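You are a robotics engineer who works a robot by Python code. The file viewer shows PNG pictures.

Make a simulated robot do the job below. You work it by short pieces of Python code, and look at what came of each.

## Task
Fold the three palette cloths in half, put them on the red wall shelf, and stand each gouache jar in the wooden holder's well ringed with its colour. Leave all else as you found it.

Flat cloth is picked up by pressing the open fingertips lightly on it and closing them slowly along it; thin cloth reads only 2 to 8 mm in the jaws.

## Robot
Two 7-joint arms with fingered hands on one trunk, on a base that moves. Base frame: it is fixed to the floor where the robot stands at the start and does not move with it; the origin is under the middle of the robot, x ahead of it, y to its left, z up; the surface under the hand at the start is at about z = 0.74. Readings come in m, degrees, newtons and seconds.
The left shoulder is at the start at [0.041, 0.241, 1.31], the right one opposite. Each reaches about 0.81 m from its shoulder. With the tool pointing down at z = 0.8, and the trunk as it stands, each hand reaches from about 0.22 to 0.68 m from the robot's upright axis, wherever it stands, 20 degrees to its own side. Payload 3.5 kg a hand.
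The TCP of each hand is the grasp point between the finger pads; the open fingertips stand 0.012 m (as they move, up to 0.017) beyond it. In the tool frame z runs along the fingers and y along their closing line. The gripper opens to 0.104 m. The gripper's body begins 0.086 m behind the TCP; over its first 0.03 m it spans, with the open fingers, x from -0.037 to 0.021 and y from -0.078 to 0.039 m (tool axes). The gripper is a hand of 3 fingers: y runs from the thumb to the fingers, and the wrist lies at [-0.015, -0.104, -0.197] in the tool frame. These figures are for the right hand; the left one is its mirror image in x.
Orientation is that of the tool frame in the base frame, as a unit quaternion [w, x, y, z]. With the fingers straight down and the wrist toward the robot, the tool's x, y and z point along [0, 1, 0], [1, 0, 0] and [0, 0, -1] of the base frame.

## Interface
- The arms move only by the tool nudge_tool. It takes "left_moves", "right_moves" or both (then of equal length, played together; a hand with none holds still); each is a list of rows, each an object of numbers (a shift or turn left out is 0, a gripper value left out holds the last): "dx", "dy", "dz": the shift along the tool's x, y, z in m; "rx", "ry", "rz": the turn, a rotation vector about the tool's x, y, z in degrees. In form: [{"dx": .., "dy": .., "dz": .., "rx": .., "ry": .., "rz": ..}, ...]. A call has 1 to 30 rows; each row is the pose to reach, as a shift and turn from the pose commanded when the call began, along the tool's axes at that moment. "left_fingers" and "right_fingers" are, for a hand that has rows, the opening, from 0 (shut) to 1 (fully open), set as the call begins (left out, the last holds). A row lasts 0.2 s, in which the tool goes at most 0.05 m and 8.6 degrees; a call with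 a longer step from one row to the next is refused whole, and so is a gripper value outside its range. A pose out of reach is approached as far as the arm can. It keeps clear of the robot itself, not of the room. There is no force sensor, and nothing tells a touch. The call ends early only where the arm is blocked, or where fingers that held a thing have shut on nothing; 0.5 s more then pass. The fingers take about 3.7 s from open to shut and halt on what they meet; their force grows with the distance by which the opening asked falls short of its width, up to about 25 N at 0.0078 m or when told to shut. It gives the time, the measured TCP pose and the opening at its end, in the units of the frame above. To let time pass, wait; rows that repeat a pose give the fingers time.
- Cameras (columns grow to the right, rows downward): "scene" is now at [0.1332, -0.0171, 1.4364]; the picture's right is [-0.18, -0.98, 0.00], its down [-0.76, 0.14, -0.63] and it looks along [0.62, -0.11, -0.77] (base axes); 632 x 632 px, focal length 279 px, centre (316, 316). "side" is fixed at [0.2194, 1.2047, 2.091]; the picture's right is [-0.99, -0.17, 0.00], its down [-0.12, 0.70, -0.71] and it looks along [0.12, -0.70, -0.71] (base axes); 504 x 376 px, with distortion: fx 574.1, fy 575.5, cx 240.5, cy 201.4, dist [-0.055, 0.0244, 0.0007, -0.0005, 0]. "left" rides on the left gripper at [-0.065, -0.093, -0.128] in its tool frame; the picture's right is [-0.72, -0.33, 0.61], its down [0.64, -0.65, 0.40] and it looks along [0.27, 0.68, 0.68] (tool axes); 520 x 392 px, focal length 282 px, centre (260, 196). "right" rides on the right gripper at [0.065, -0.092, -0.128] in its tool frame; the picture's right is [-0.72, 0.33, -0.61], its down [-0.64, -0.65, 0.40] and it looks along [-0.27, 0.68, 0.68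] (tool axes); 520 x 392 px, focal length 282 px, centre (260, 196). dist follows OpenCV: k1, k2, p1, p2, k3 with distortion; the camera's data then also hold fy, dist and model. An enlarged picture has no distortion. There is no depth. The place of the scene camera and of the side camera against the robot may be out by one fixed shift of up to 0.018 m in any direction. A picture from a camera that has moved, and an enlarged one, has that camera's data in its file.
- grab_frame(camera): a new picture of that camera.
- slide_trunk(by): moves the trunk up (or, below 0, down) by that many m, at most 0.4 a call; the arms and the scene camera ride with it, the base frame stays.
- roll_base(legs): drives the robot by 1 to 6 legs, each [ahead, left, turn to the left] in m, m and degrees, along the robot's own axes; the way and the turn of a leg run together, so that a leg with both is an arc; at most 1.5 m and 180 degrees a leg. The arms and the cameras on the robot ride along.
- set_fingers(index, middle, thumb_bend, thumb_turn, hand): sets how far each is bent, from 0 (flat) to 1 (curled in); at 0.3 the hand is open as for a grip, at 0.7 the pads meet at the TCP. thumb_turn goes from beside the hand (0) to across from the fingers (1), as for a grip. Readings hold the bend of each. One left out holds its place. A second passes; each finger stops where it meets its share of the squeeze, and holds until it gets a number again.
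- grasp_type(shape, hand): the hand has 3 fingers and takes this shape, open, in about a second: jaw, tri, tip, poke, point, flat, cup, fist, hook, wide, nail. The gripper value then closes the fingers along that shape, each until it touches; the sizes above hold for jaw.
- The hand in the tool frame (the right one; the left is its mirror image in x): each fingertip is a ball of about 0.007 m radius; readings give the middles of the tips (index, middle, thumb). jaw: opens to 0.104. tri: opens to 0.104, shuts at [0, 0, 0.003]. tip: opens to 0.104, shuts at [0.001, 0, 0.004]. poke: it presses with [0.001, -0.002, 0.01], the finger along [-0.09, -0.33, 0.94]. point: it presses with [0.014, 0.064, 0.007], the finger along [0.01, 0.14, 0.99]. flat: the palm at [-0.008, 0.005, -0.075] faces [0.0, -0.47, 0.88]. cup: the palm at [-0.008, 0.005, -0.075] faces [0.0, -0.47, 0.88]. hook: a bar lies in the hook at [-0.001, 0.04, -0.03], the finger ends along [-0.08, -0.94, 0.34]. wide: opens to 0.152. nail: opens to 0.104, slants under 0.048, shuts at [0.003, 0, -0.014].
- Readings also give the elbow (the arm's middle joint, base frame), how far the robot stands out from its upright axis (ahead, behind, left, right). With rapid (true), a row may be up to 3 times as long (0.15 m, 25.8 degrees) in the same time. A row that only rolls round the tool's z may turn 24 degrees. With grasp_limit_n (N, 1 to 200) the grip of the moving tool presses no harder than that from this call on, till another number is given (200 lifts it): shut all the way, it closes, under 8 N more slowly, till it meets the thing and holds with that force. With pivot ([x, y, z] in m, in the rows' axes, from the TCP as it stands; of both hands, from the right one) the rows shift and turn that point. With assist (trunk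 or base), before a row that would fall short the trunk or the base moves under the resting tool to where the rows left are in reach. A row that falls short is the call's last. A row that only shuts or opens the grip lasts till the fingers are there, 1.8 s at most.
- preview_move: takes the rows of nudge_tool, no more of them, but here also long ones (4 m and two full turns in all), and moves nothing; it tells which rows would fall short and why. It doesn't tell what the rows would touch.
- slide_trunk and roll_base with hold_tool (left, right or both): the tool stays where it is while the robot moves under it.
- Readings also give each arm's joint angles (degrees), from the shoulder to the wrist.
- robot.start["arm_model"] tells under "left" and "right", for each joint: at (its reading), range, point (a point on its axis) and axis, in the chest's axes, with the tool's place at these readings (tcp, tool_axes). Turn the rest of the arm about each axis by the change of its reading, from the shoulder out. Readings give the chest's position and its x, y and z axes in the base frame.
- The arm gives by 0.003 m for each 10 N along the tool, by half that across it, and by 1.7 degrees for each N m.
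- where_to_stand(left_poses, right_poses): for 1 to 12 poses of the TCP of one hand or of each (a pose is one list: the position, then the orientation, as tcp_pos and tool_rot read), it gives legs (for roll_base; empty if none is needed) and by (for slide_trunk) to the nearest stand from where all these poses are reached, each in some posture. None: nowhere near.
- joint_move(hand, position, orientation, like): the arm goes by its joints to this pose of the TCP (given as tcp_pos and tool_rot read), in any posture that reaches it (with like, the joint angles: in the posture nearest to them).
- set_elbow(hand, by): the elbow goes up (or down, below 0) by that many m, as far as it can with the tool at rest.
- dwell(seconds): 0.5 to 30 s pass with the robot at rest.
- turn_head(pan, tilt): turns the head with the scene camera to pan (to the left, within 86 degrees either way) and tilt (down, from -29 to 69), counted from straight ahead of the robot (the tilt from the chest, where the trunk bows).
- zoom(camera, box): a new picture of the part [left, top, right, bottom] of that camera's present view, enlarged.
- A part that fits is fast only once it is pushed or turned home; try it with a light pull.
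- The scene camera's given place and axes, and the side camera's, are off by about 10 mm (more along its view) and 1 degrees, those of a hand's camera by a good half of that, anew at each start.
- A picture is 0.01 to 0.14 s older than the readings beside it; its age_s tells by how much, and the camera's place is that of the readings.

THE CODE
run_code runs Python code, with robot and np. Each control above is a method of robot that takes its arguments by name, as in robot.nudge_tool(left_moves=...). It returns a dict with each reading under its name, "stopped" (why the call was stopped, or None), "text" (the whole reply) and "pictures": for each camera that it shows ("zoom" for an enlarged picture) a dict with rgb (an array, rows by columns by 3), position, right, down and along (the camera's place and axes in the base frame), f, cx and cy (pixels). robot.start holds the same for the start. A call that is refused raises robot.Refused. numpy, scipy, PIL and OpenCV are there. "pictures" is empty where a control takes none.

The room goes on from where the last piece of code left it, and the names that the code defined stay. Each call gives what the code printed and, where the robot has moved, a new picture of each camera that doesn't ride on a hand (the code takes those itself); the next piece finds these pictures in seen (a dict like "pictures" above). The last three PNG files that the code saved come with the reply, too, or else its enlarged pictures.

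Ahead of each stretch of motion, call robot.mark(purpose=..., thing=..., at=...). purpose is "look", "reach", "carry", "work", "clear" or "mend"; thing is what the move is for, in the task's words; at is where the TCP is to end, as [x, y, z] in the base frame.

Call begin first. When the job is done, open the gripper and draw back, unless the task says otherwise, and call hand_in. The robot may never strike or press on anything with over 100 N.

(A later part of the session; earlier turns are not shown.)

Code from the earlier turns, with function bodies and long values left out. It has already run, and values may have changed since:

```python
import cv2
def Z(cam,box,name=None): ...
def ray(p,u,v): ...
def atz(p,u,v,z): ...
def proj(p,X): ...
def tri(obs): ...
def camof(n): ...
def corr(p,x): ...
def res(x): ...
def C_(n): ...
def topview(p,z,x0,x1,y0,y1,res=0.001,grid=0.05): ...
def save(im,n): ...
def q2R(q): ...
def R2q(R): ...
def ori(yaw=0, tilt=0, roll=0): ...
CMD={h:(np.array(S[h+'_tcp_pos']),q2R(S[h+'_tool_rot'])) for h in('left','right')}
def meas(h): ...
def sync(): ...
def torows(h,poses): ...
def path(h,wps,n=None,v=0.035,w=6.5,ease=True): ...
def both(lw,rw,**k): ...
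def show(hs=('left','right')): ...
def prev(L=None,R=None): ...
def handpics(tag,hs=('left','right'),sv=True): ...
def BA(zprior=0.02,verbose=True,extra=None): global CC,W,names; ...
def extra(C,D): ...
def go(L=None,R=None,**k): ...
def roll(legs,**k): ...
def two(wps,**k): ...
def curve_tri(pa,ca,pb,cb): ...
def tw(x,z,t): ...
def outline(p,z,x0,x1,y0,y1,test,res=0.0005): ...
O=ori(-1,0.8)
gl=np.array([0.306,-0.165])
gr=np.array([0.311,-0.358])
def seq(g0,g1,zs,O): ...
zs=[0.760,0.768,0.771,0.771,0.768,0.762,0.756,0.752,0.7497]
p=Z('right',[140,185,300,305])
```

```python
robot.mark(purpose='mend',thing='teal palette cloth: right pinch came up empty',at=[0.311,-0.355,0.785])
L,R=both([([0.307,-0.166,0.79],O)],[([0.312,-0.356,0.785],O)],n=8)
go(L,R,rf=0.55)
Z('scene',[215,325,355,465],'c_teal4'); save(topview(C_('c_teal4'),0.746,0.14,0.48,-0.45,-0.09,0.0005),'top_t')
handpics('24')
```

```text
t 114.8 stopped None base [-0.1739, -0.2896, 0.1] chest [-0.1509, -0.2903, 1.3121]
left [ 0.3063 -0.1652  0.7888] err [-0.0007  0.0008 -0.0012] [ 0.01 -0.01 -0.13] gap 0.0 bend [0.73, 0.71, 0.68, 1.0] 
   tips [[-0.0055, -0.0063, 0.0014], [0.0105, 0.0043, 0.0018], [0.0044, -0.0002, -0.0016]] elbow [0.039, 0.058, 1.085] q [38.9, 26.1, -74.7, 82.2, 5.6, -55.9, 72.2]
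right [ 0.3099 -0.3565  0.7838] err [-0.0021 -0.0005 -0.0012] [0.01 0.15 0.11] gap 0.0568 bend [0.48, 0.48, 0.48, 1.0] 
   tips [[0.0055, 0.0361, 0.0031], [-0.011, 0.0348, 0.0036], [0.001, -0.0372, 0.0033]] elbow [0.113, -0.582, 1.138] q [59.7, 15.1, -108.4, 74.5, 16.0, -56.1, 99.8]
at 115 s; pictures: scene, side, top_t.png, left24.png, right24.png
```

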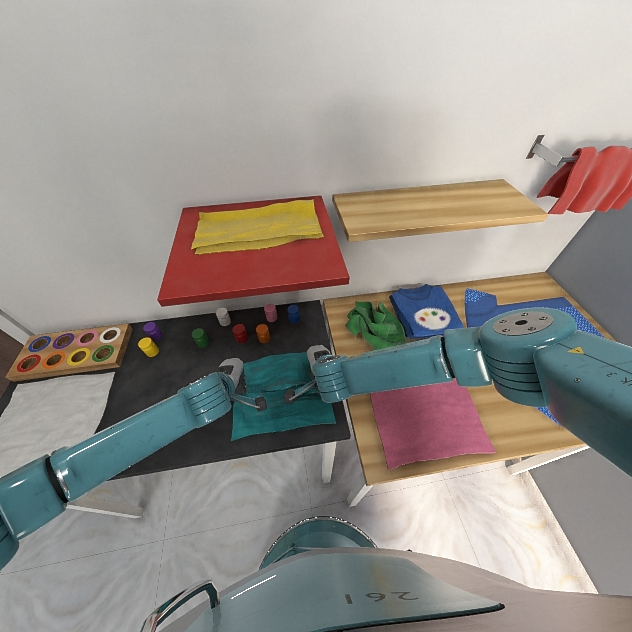

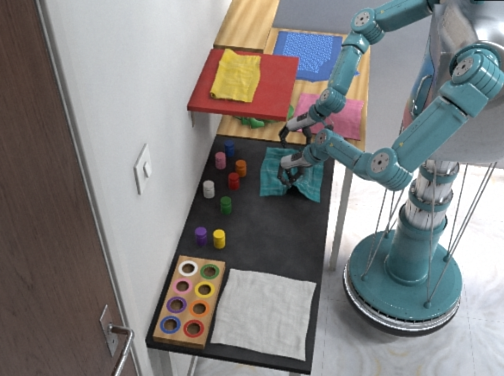

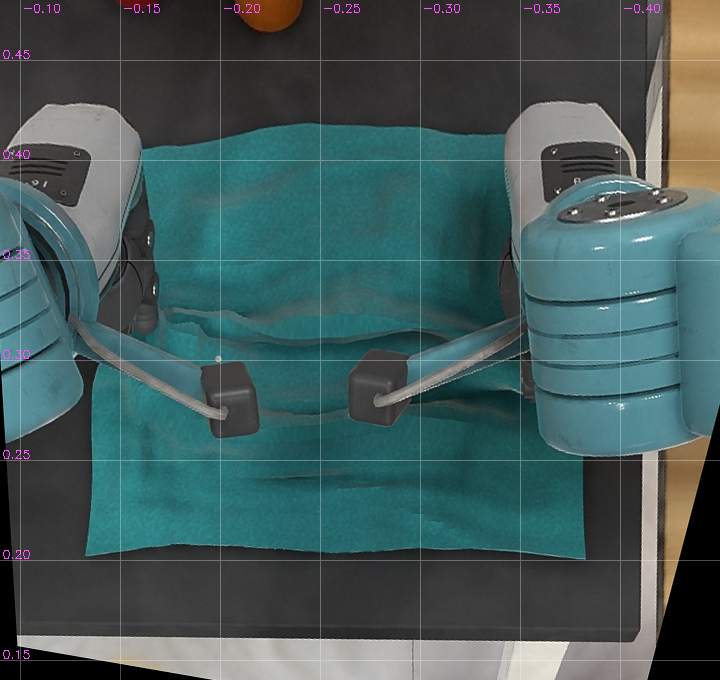

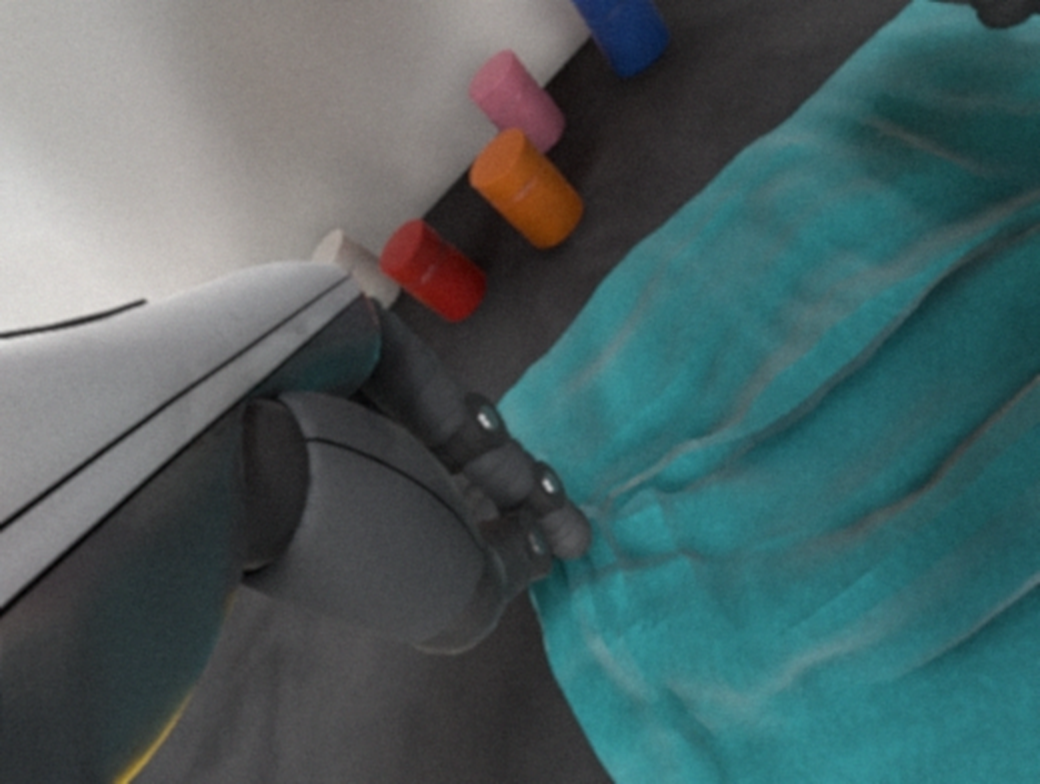

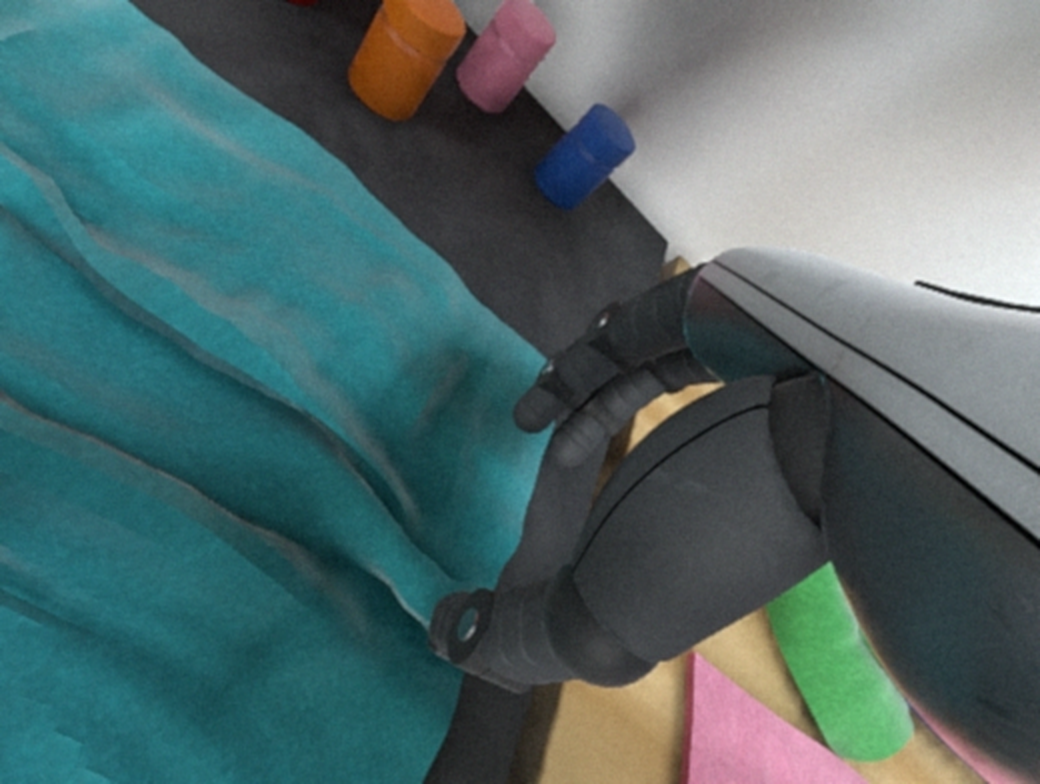

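```python
robot.mark(purpose='mend',thing='teal palette cloth: smooth out the wrinkles',at=[0.238,-0.16,0.759])
O5=ori(0,12)
L,R=both([([0.285,-0.162,0.785],O5),([0.279,-0.160,0.7585],O5)],[([0.285,-0.353,0.783],O5),([0.277,-0.352,0.7585],O5)],n=11)
go(L,R,lf=0.55,rf=0.55)
L,R=both([([0.234,-0.160,0.7585],O5)],[([0.238,-0.352,0.7585],O5)],n=9)
go(L,R)
Z('scene',[215,335,355,475],'c_teal4'); save(topview(C_('c_teal4'),0.746,0.13,0.47,-0.45,-0.09,0.0005),'top_t')
handpics('25')
```

```text
t 117.5 stopped None base [-0.1739, -0.2896, 0.1] chest [-0.1516, -0.2903, 1.3119]
left [ 0.2786 -0.1603  0.7598] err [-0.0004 -0.0003  0.0013] [-0.19  0.31  0.22] gap 0.0562 bend [0.48, 0.48, 0.49, 1.0] 
   tips [[-0.0058, 0.036, 0.0041], [0.0105, 0.0363, 0.0039], [0.0005, -0.0364, 0.0029]] elbow [-0.002, 0.061, 1.06] q [29.2, 26.7, -75.4, 82.6, -19.7, -52.9, 88.9]
right [ 0.2748 -0.3524  0.7597] err [-0.0022 -0.0004  0.0012] [ 0.01  0.15 -0.08] gap 0.056 bend [0.48, 0.48, 0.49, 1.0] 
   tips [[0.0055, 0.0361, 0.0031], [-0.011, 0.0348, 0.0036], [0.0001, -0.0355, 0.0028]] elbow [0.086, -0.581, 1.105] q [52.0, 14.7, -112.1, 77.0, -6.3, -63.6, 114.4]
t 119.8 stopped None base [-0.1739, -0.2896, 0.1] chest [-0.1508, -0.2903, 1.3117]
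left [ 0.236 -0.16   0.76 ] err [0.002  0.     0.0015] [-0.19  0.15  0.22] gap 0.0584 bend [0.48, 0.48, 0.47, 1.0] 
   tips [[-0.0058, 0.036, 0.0041], [0.0105, 0.0363, 0.0039], [-0.0007, -0.0369, 0.0023]] elbow [-0.028, 0.075, 1.055] q [23.8, 29.6, -75.4, 90.1, -24.6, -57.3, 90.6]
right [ 0.2393 -0.3523  0.7604] err [ 0.0013 -0.0003  0.0019] [ 0.02 -0.18 -0.16] gap 0.058 bend [0.48, 0.48, 0.47, 1.0] 
   tips [[0.0055, 0.0361, 0.0031], [-0.011, 0.0348, 0.0036], [0.0002, -0.0365, 0.003]] elbow [0.078, -0.59, 1.099] q [50.2, 16.4, -113.8, 83.6, -9.1, -69.9, 116.4]
at 120 s; pictures: scene, side, top_t.png, left25.png, right25.png
```

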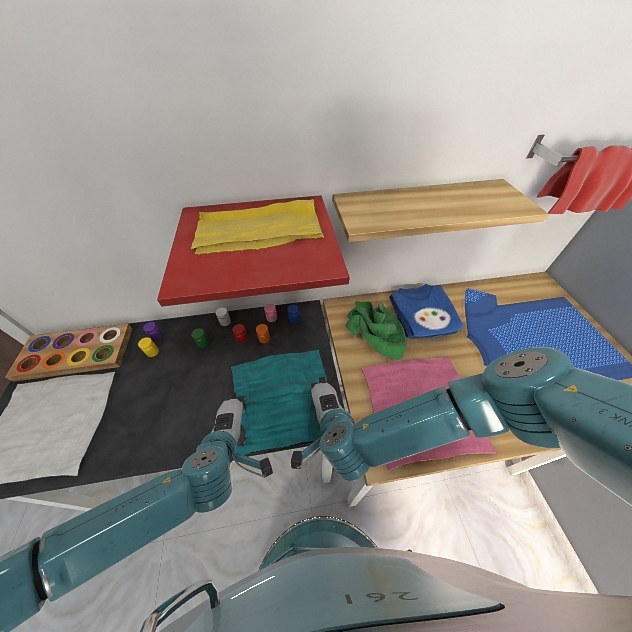

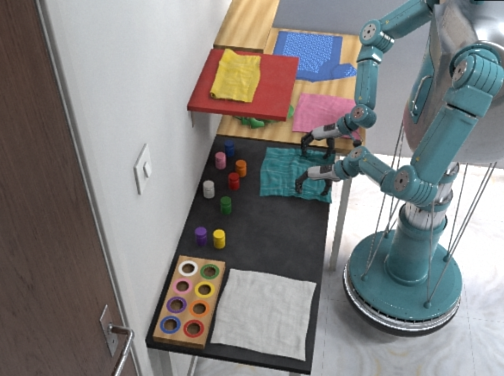

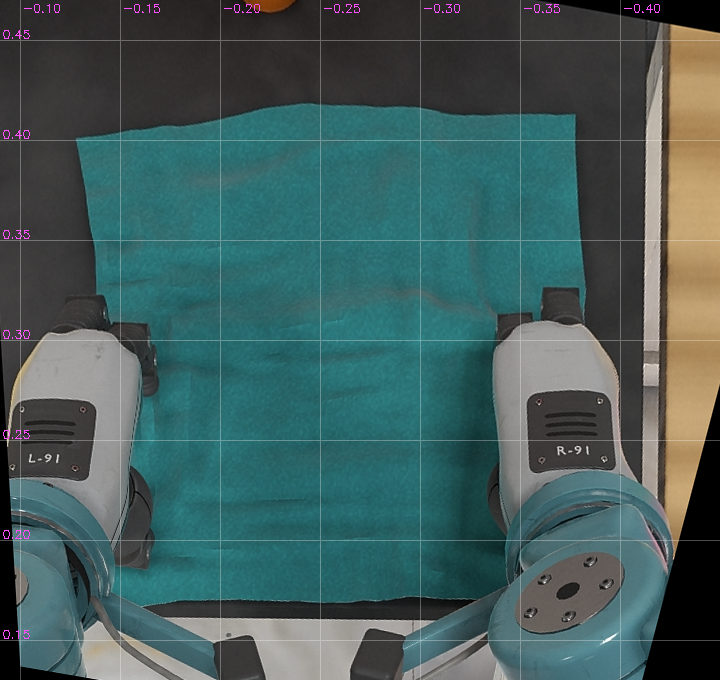

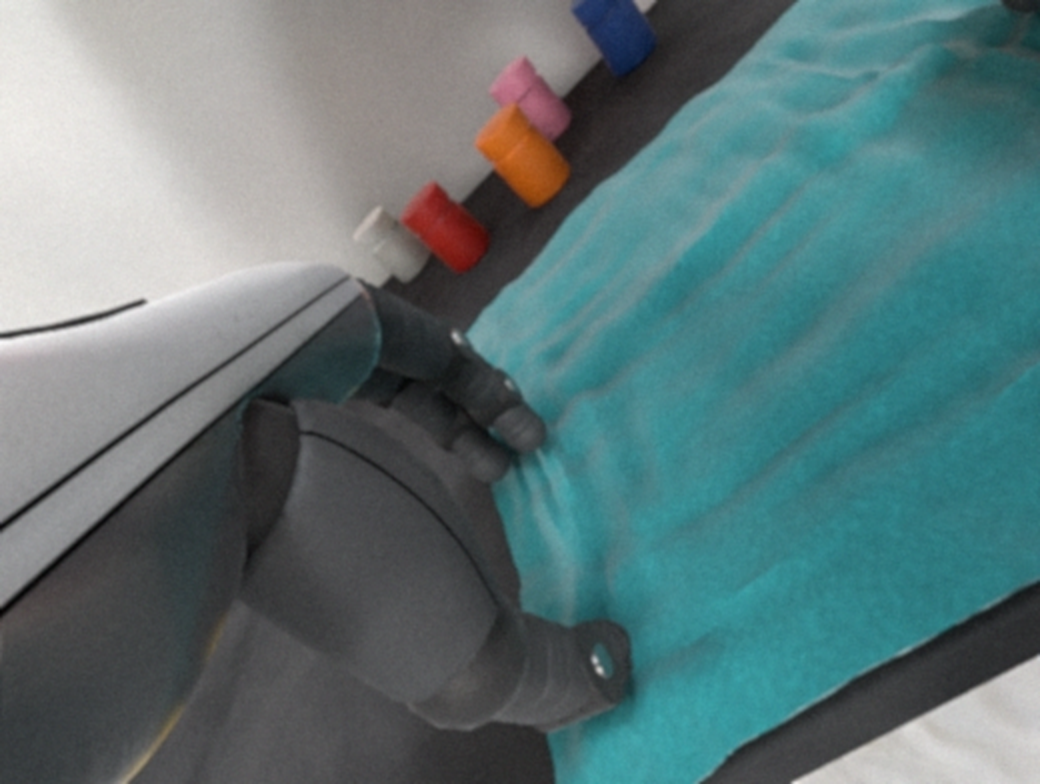

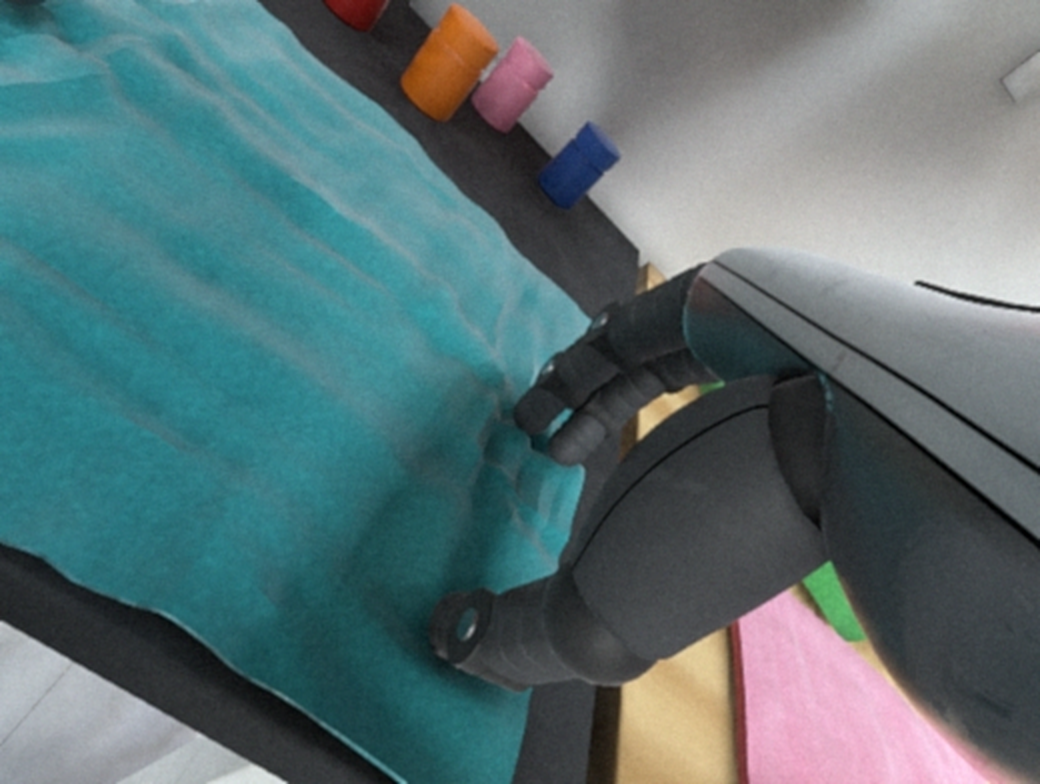

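```python
robot.mark(purpose='work',thing='teal palette cloth: pinch the midline and fold it in half',at=[0.287,-0.168,0.751])
OL=ori(1,0.8);OR=ori(1,0.3)
gl=np.array([0.287,-0.168]); gr=np.array([0.2935,-0.354])
L,R=both([([0.24,-0.161,0.775],ori(0,10)),([0.28,-0.167,0.775],ori(1,2)),([*gl,0.765],OL),([*gl,0.7512],OL)],[([0.243,-0.352,0.775],ori(0,10)),([0.286,-0.354,0.775],ori(1,2)),([*gr,0.765],OR),([*gr,0.7512],OR)],n=12,v=0.015)
go(L,R,lf=0.6,rf=0.6)
def pinchview(tag,box=[215,335,355,475],ys=(-0.45,-0.09)):
    Z('scene',box,'c_'+tag); save(topview(C_('c_'+tag),0.746,0.13,0.47,ys[0],ys[1],0.0005),'top_t')
    p=Z('left',[230,185,410,335]); save(cv2.resize(np.clip((p['rgb']/255.)**0.7*255,0,255).astype('u1'),None,fx=1.5,fy=1.5),'zl')
    p=Z('right',[130,180,310,330]); save(cv2.resize(np.clip((p['rgb']/255.)**0.6*255,0,255).astype('u1'),None,fx=1.5,fy=1.5),'zr')
go([CMD['left']],[CMD['right']],lf=0.17,rf=0.17)
pinchview('t5')
```

```text
t 122.5 stopped None base [-0.1739, -0.2896, 0.1] chest [-0.1518, -0.2904, 1.3121]
left [ 0.287  -0.1683  0.7527] err [ 0.     -0.0003  0.0015] [-0.09  0.07 -0.11] gap 0.0638 bend [0.46, 0.46, 0.45, 1.0] 
   tips [[-0.0057, 0.0376, 0.0044], [0.0104, 0.0377, 0.0044], [0.0012, -0.0399, 0.0026]] elbow [0.024, 0.0441, 1.068] q [34.3, 23.2, -74.0, 77.1, -0.4, -53.4, 76.3]
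right [ 0.2918 -0.3541  0.7524] err [-0.0017 -0.0001  0.0012] [ 0.08  0.06 -0.11] gap 0.0636 bend [0.47, 0.47, 0.44, 0.99] 
   tips [[0.0063, 0.0382, 0.004], [-0.011, 0.0375, 0.004], [0.0002, -0.0402, 0.0025]] elbow [0.102, -0.574, 1.122] q [56.2, 13.4, -110.1, 70.3, 12.7, -52.5, 101.7]
t 124.1 stopped None base [-0.1739, -0.2896, 0.1] chest [-0.1512, -0.2901, 1.312]
left [ 0.2869 -0.1681  0.7513] err [-0.0001 -0.0001  0.0001] [-0.17 -0.01 -0.03] gap 0.0144 bend [0.71, 0.71, 0.63, 1.0] 
   tips [[-0.0068, 0.0052, 0.0018], [0.0111, 0.0069, 0.0003], [-0.0016, -0.0082, -0.001]] elbow [0.023, 0.044, 1.067] q [34.1, 23.1, -74.0, 77.0, -0.9, -53.3, 76.5]
right [ 0.2916 -0.3529  0.752 ] err [-0.0019  0.0011  0.0008] [ 0.32  0.14 -0.03] gap 0.0186 bend [0.71, 0.67, 0.64, 1.0] 
   tips [[0.0046, 0.005, 0.0015], [-0.011, 0.0143, 0.0016], [0.0004, -0.0035, -0.0017]] elbow [0.102, -0.574, 1.122] q [56.2, 13.3, -110.1, 70.3, 12.6, -52.4, 101.7]
at 125 s; pictures: scene, side, top_t.png, zl.png, zr.png
```

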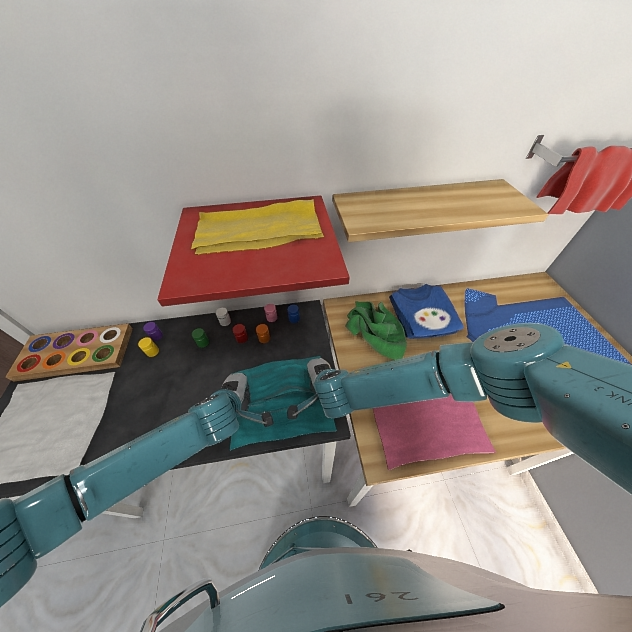

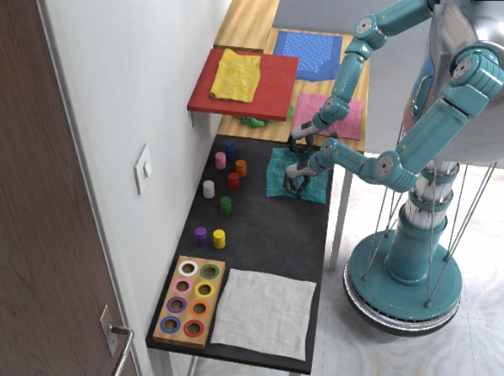

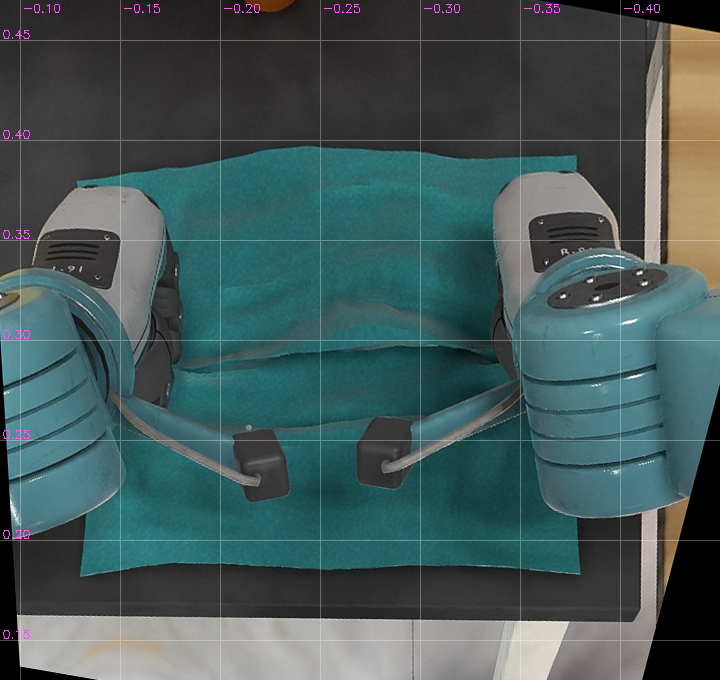

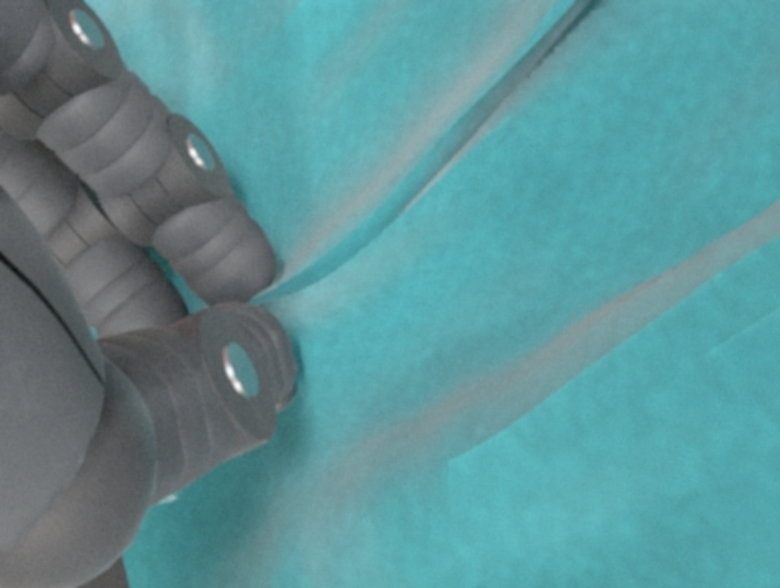

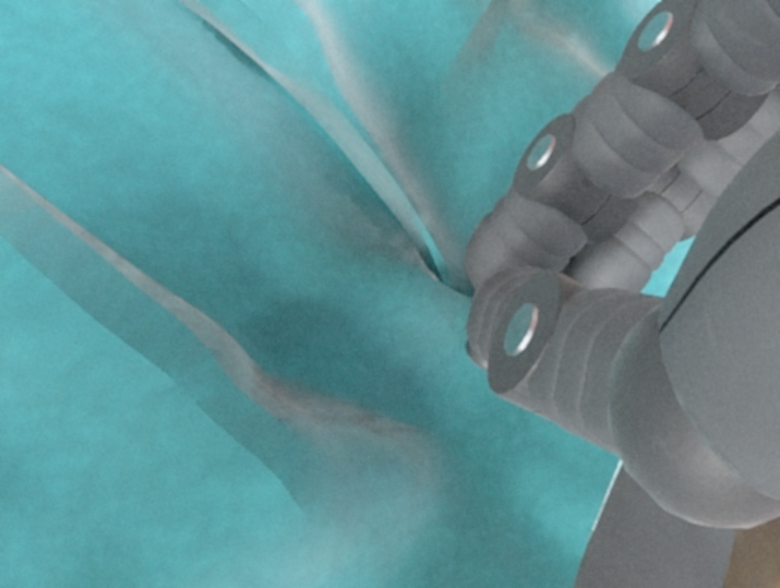

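```python
p=Z('side',[255,150,339,213]); save(cv2.resize(np.clip((p['rgb']/255.)**0.8*255,0,255).astype('u1'),None,fx=2,fy=2,interpolation=cv2.INTER_CUBIC),'sl')
p=Z('scene',[225,350,330,455]); save(np.clip((p['rgb']/255.)**0.7*255,0,255).astype('u1'),'cl')
r=robot.grab_frame(camera='left'); save(cv2.resize(r['pictures']['left']['rgb'],None,fx=2,fy=2,interpolation=cv2.INTER_CUBIC),'zl')
```

```text
at 125 s; pictures: sl.png, cl.png, zl.png
```

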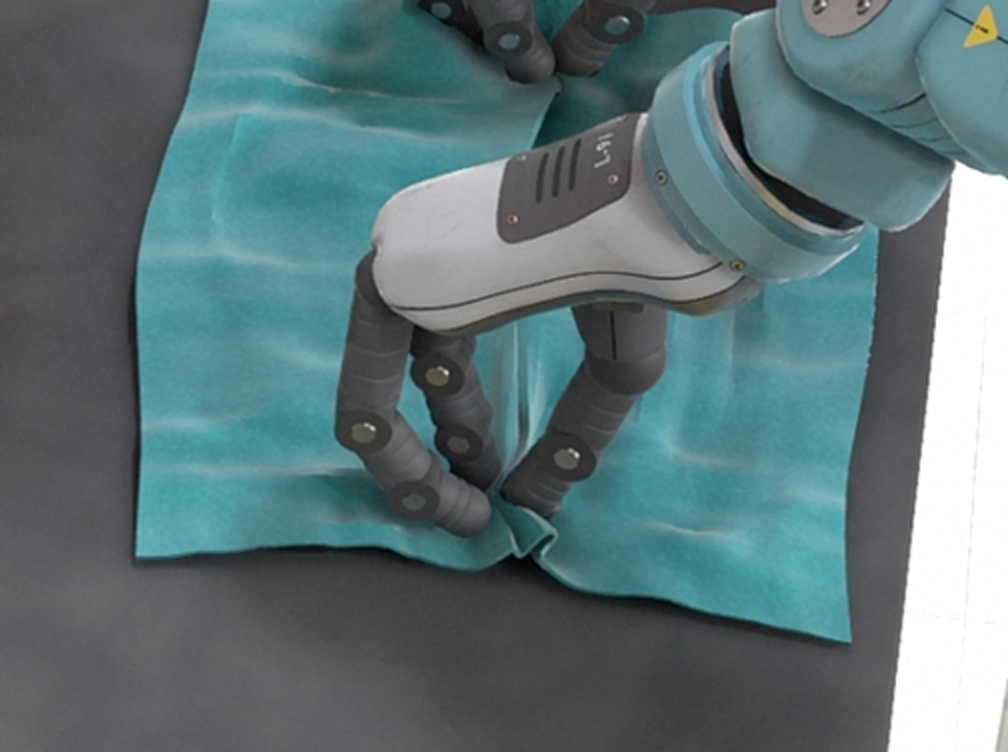

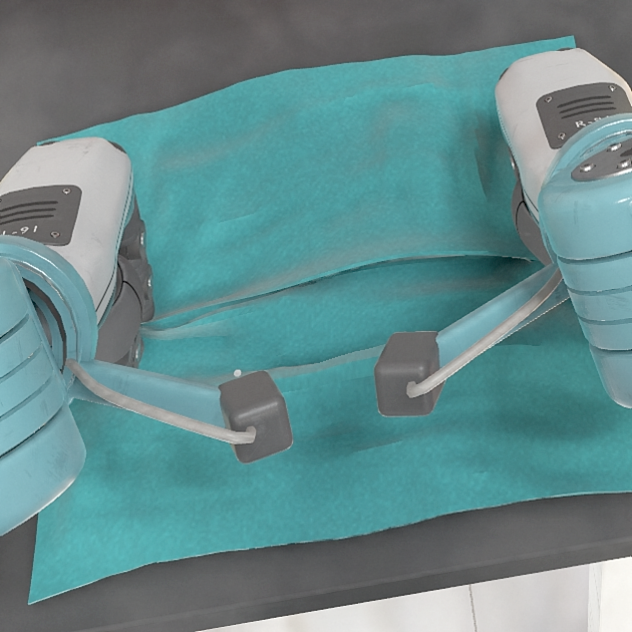

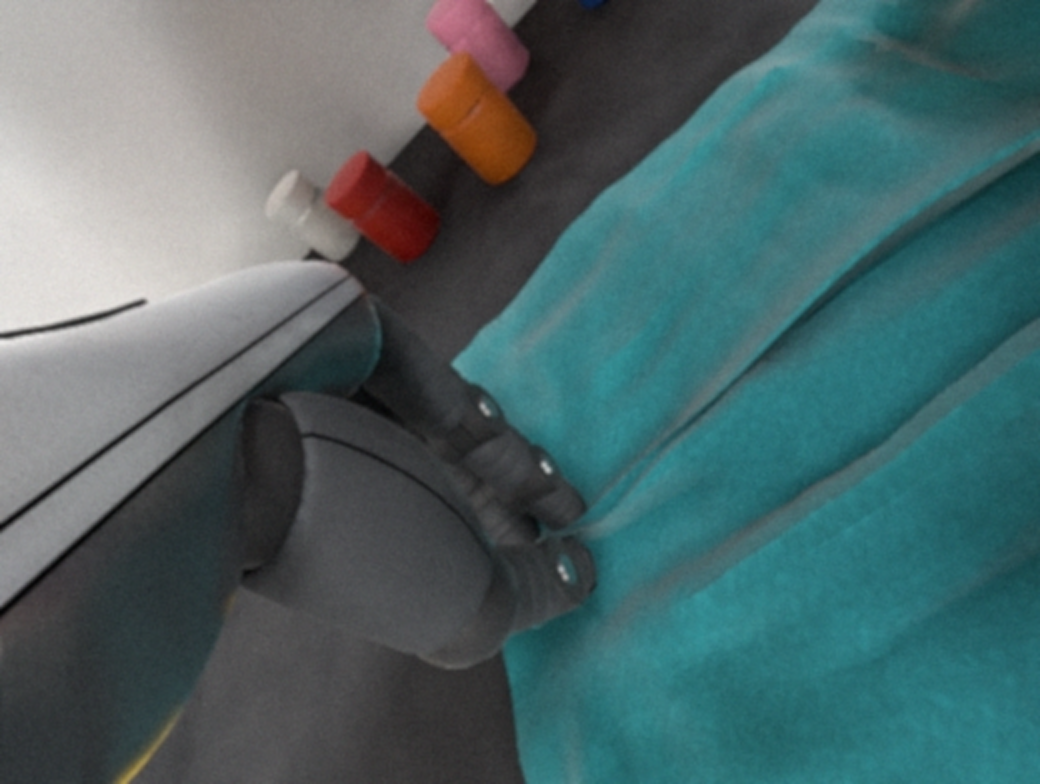

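```python
L=[(CMD['left'][0]+[0,0,-0.0018],OL)];R=[(CMD['right'][0]+[0,0,-0.0012],OR)]
go(L,R,quiet=True)
go([CMD['left']],[CMD['right']],lf=0,rf=0,grasp_limit_n=10)
pinchview('t6')
```

```text
t 127.0 stopped None base [-0.1739, -0.2896, 0.1] chest [-0.1519, -0.2905, 1.3119]
left [ 0.2881 -0.1677  0.7521] err [0.0011 0.0003 0.0027] [-0.08 -0.25 -0.11] gap 0.0004 bend [0.7, 0.71, 0.65, 1.0] 
   tips [[-0.0045, 0.0022, 0.0037], [0.0104, 0.0028, 0.0026], [0.0, -0.0123, 0.0021]] elbow [0.023, 0.044, 1.067] q [34.2, 23.2, -73.9, 76.9, -0.9, -53.1, 76.5]
right [ 0.2921 -0.3541  0.7524] err [-0.0014 -0.0001  0.0024] [ 0.16 -0.02 -0.19] gap 0.0036 bend [0.71, 0.7, 0.68, 1.0] 
   tips [[0.0064, -0.0005, 0.0026], [-0.0105, 0.0089, 0.0024], [-0.0001, -0.0073, 0.0023]] elbow [0.102, -0.574, 1.122] q [56.2, 13.4, -110.0, 70.2, 12.7, -52.4, 101.7]
at 127 s; pictures: scene, side, top_t.png, zl.png, zr.png
```

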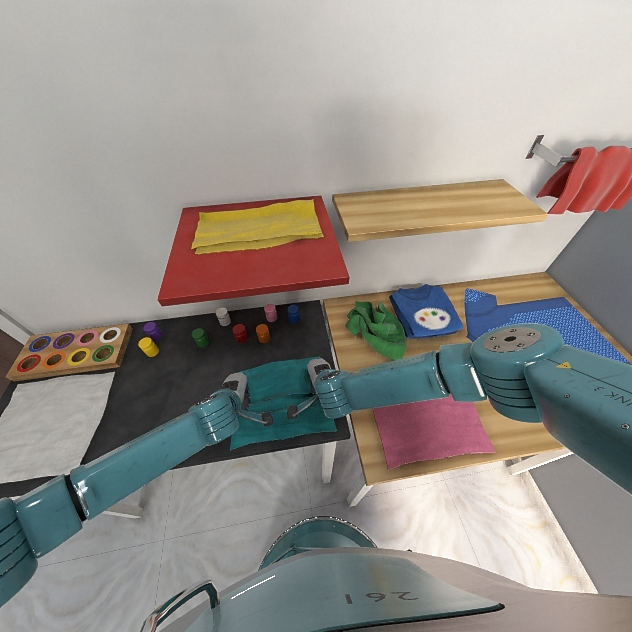

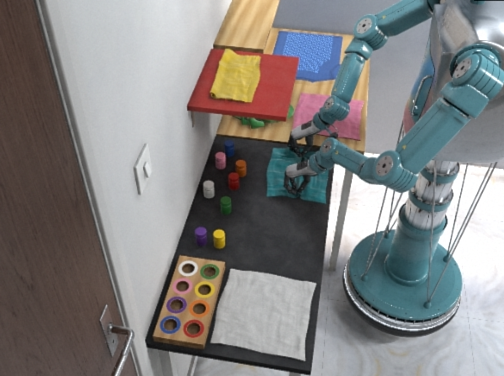

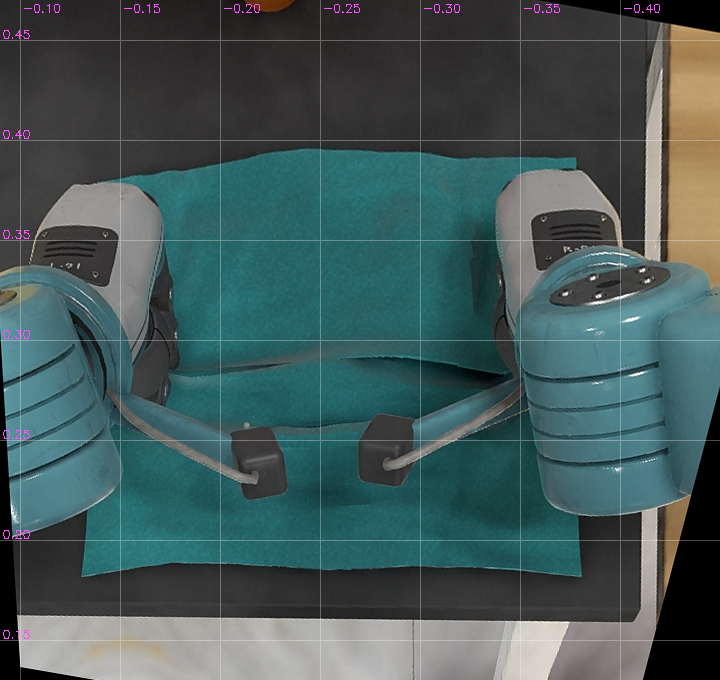

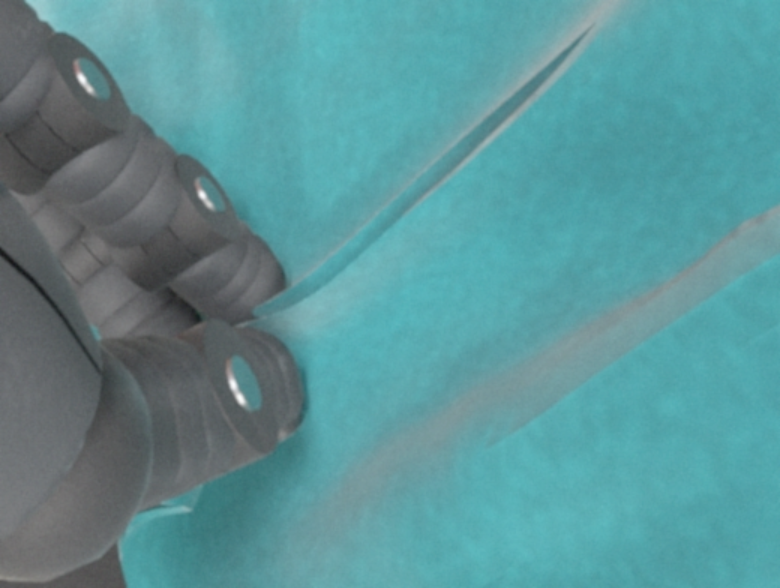

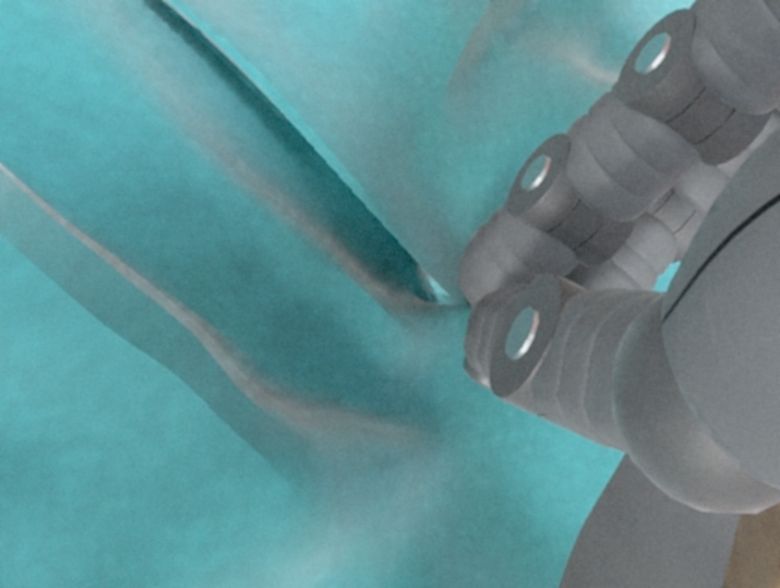

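```python
robot.mark(purpose='work',thing='teal palette cloth: lift by the midline so it folds in half',at=[0.285,-0.168,0.785])
L,R=both([([*gl,0.757],OL),([0.285,-0.168,0.785],OL)],[([*gr,0.757],OR),([0.290,-0.354,0.785],OR)],n=8)
go(L,R)
pinchview('t7')
```

```text
t 129.2 stopped None base [-0.1739, -0.2896, 0.1] chest [-0.1509, -0.2903, 1.3119]
left [ 0.2845 -0.1676  0.7843] err [-0.0005  0.0004 -0.0007] [-0.01 -0.01 -0.11] gap 0.0008 bend [0.71, 0.72, 0.66, 1.0] 
   tips [[-0.0071, 0.0022, 0.0041], [0.0104, 0.0028, 0.0026], [-0.0008, -0.012, 0.0016]] elbow [0.027, 0.061, 1.077] q [35.9, 26.6, -74.4, 85.9, 2.0, -59.3, 75.7]
right [ 0.288  -0.3545  0.7836] err [-0.002  -0.0005 -0.0014] [ 0.24  0.22 -0.11] gap 0.0012 bend [0.71, 0.7, 0.69, 1.0] 
   tips [[0.0057, 0.0034, 0.0038], [-0.0111, 0.0078, 0.0036], [-0.0022, -0.0069, 0.0017]] elbow [0.109, -0.592, 1.136] q [59.1, 16.9, -108.9, 79.6, 14.4, -57.9, 100.3]
at 129 s; pictures: scene, side, top_t.png, zl.png, zr.png
```

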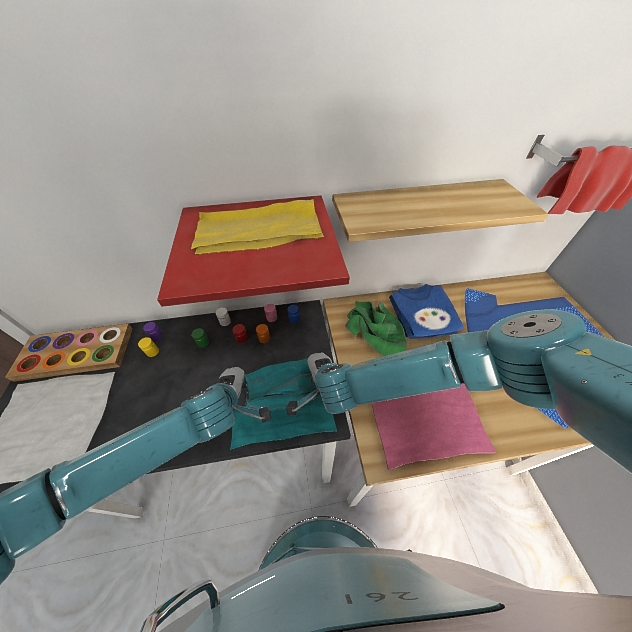

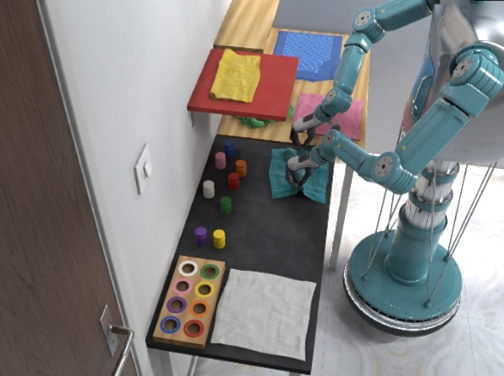

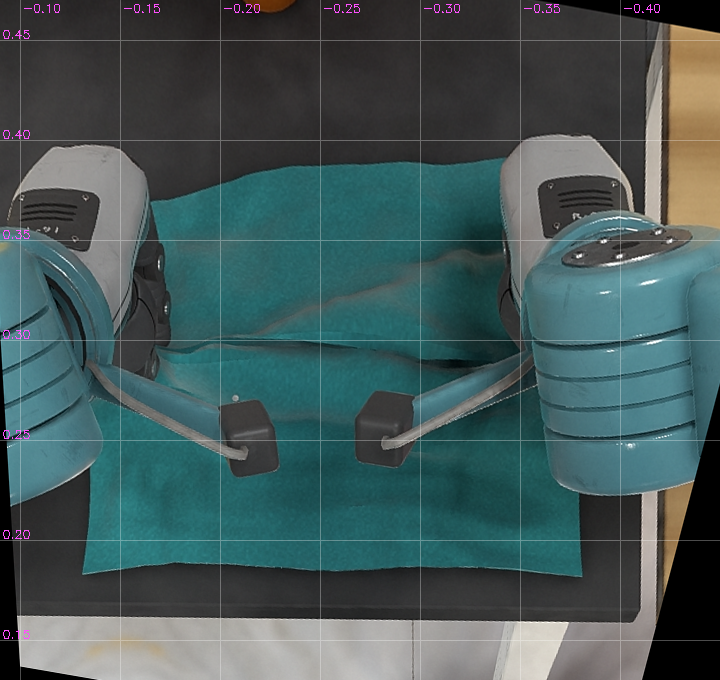

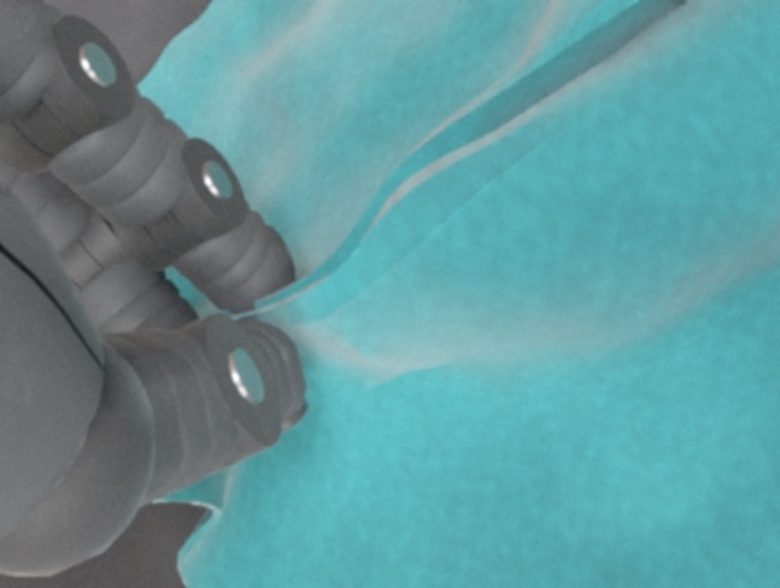

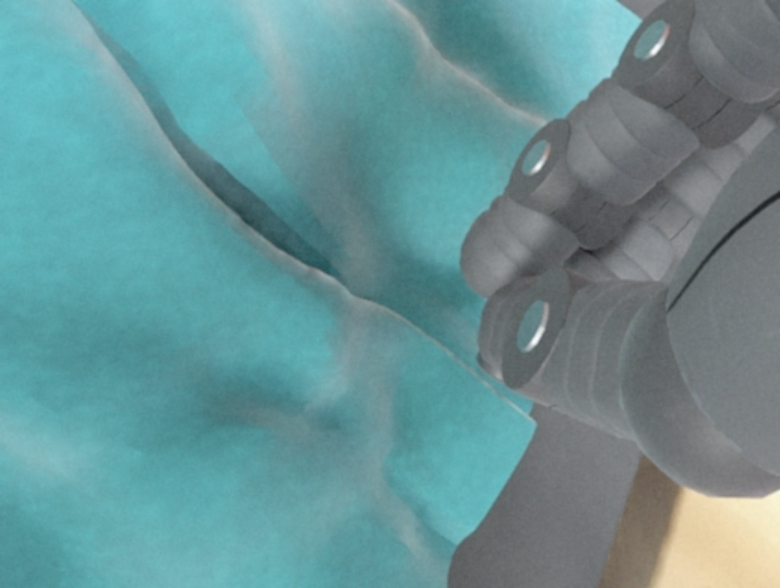

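```python
robot.mark(purpose='mend',thing='teal palette cloth: right pinch came up empty',at=[0.29,-0.352,0.752])
gr=np.array([0.291,-0.352]); OR=ori(0,0.3)
R=[(np.array([*gr,z]),OR) for z in [0.785,0.784,0.783,0.782,0.780,0.777,0.773,0.768,0.763,0.758,0.754,0.7519]]
go(R=R,rf=0.6)
R=[(np.array([*gr,z]),OR) for z in [0.7519]*6+[0.7516,0.7513,0.751,0.7507,0.7505,0.7505]]
go(R=R,rf=0)
pinchview('t8')
p=Z('side',[255,130,339,193]); save(cv2.resize(np.clip((p['rgb']/255.)**0.8*255,0,255).astype('u1'),None,fx=2,fy=2,interpolation=cv2.INTER_CUBIC),'zl')
```

```text
t 131.8 stopped None base [-0.1739, -0.2896, 0.1] chest [-0.1514, -0.2903, 1.3127]
right [ 0.2893 -0.3523  0.7526] err [-0.0017 -0.0003  0.0007] [0.08 0.06 0.16] gap 0.0634 bend [0.46, 0.47, 0.46, 1.0] 
   tips [[0.0055, 0.038, 0.0033], [-0.0112, 0.0384, 0.0042], [0.0, -0.0391, 0.0037]] elbow [0.101, -0.573, 1.121] q [55.6, 13.2, -109.5, 70.6, 12.2, -53.7, 102.0]
t 137.0 stopped None base [-0.1739, -0.2896, 0.1] chest [-0.1513, -0.2902, 1.3127]
right [ 0.2906 -0.3522  0.7523] err [-0.0004 -0.0002  0.0018] [0.08 0.06 0.16] gap 0.0032 bend [0.71, 0.71, 0.67, 1.0] 
   tips [[0.0064, 0.0061, 0.0035], [-0.011, 0.0011, 0.0035], [0.0011, -0.0088, 0.0015]] elbow [0.101, -0.572, 1.12] q [55.6, 13.1, -109.4, 70.2, 12.2, -53.5, 101.8]
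at 137 s; pictures: scene, side, top_t.png, zr.png, zl.png
```

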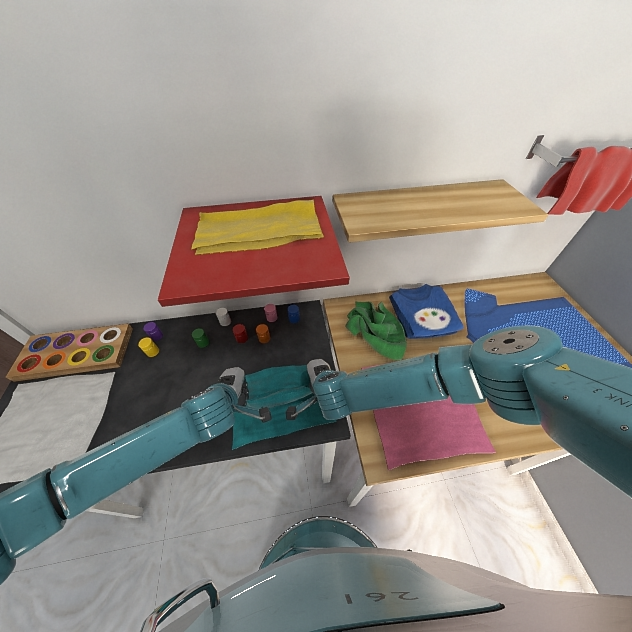

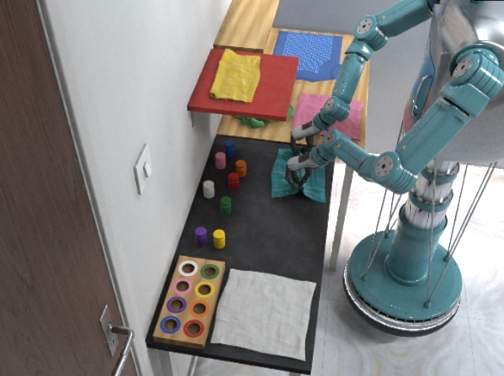

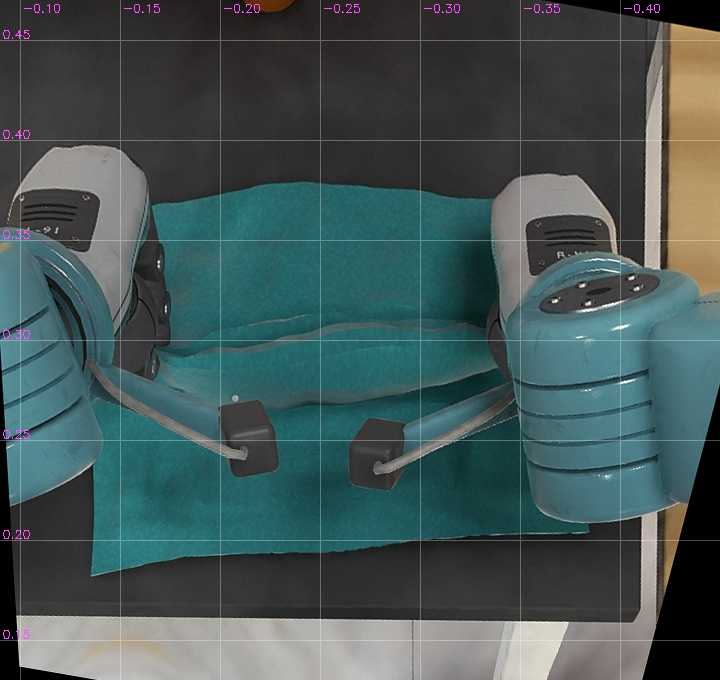

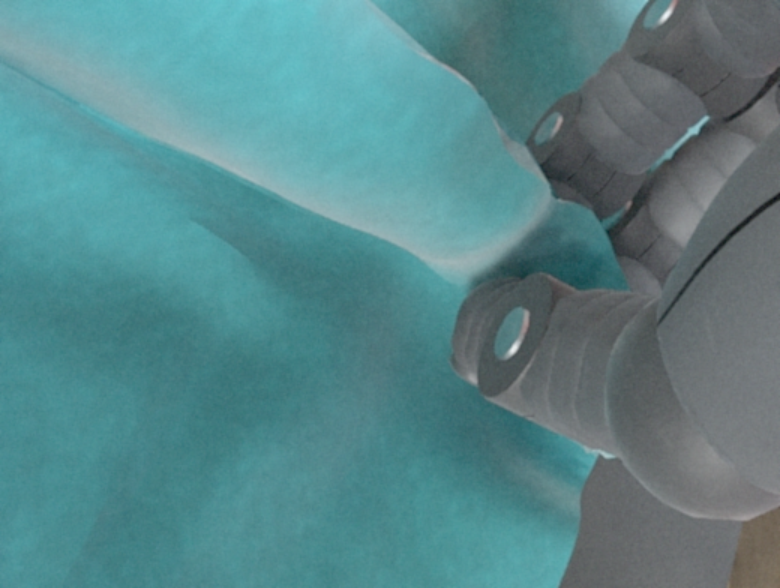

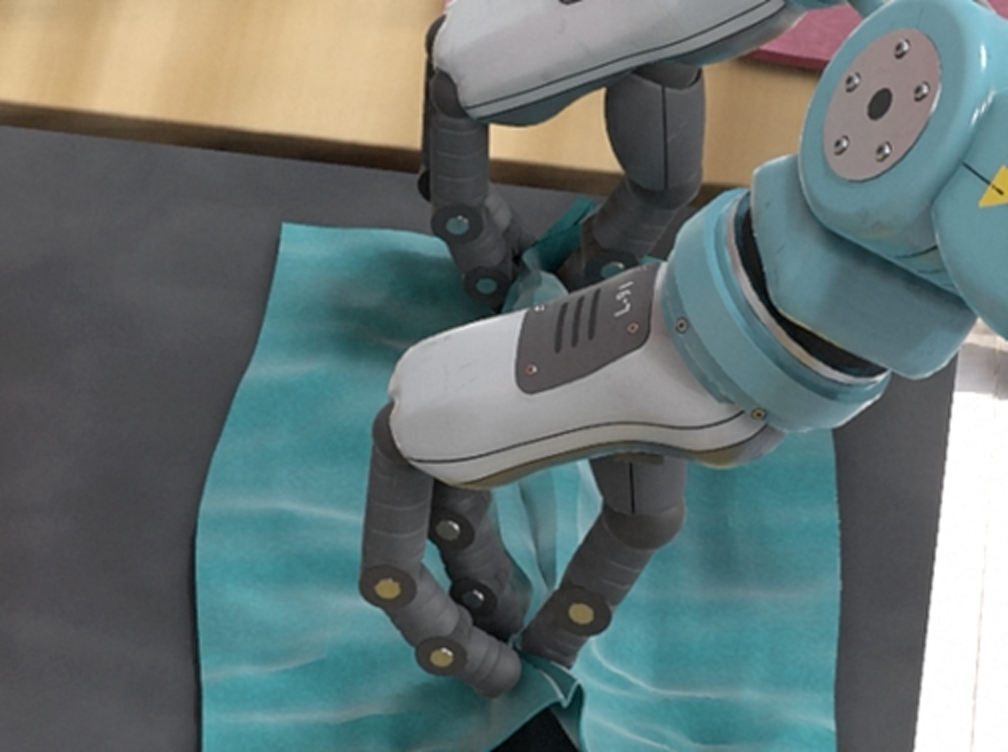

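```python
robot.mark(purpose='work',thing='teal palette cloth: lift by the midline so it folds in half',at=[0.25,-0.168,0.91])
O=ori(0,2)
L,R=both([([0.283,-0.168,0.805],O),([0.25,-0.167,0.91],O)],[([0.287,-0.352,0.80],O),([0.252,-0.353,0.91],O)],v=0.017)
go(L,R)
handpics('26')
p=Z('side',[260,120,370,210]); save(cv2.resize(np.clip((p['rgb']/255.)**0.8*255,0,255).astype('u1'),None,fx=2,fy=2,interpolation=cv2.INTER_CUBIC),'sl')
```

```text
t 140.1 stopped None base [-0.1739, -0.2896, 0.1] chest [-0.1509, -0.2903, 1.3121]
left [ 0.2501 -0.1665  0.9087] err [ 0.0001  0.0005 -0.0013] [-0.25  0.3   0.16] gap 0.0008 bend [0.71, 0.72, 0.66, 1.0] 
   tips [[-0.0071, 0.0022, 0.0041], [0.0104, 0.0028, 0.0026], [-0.0008, -0.012, 0.0016]] elbow [0.028, 0.106, 1.105] q [39.1, 35.9, -70.3, 116.0, 8.7, -80.9, 72.8]
right [ 0.2496 -0.3536  0.9087] err [-0.0024 -0.0006 -0.0013] [0.16 0.38 0.16] gap 0.0024 bend [0.71, 0.71, 0.67, 1.0] 
   tips [[0.0064, 0.0061, 0.0035], [-0.0105, -0.0008, 0.0042], [0.0018, -0.0082, 0.0011]] elbow [0.127, -0.635, 1.191] q [69.9, 25.4, -106.2, 110.7, 20.5, -79.5, 101.8]
at 141 s; pictures: scene, side, left26.png, right26.png, sl.png
```

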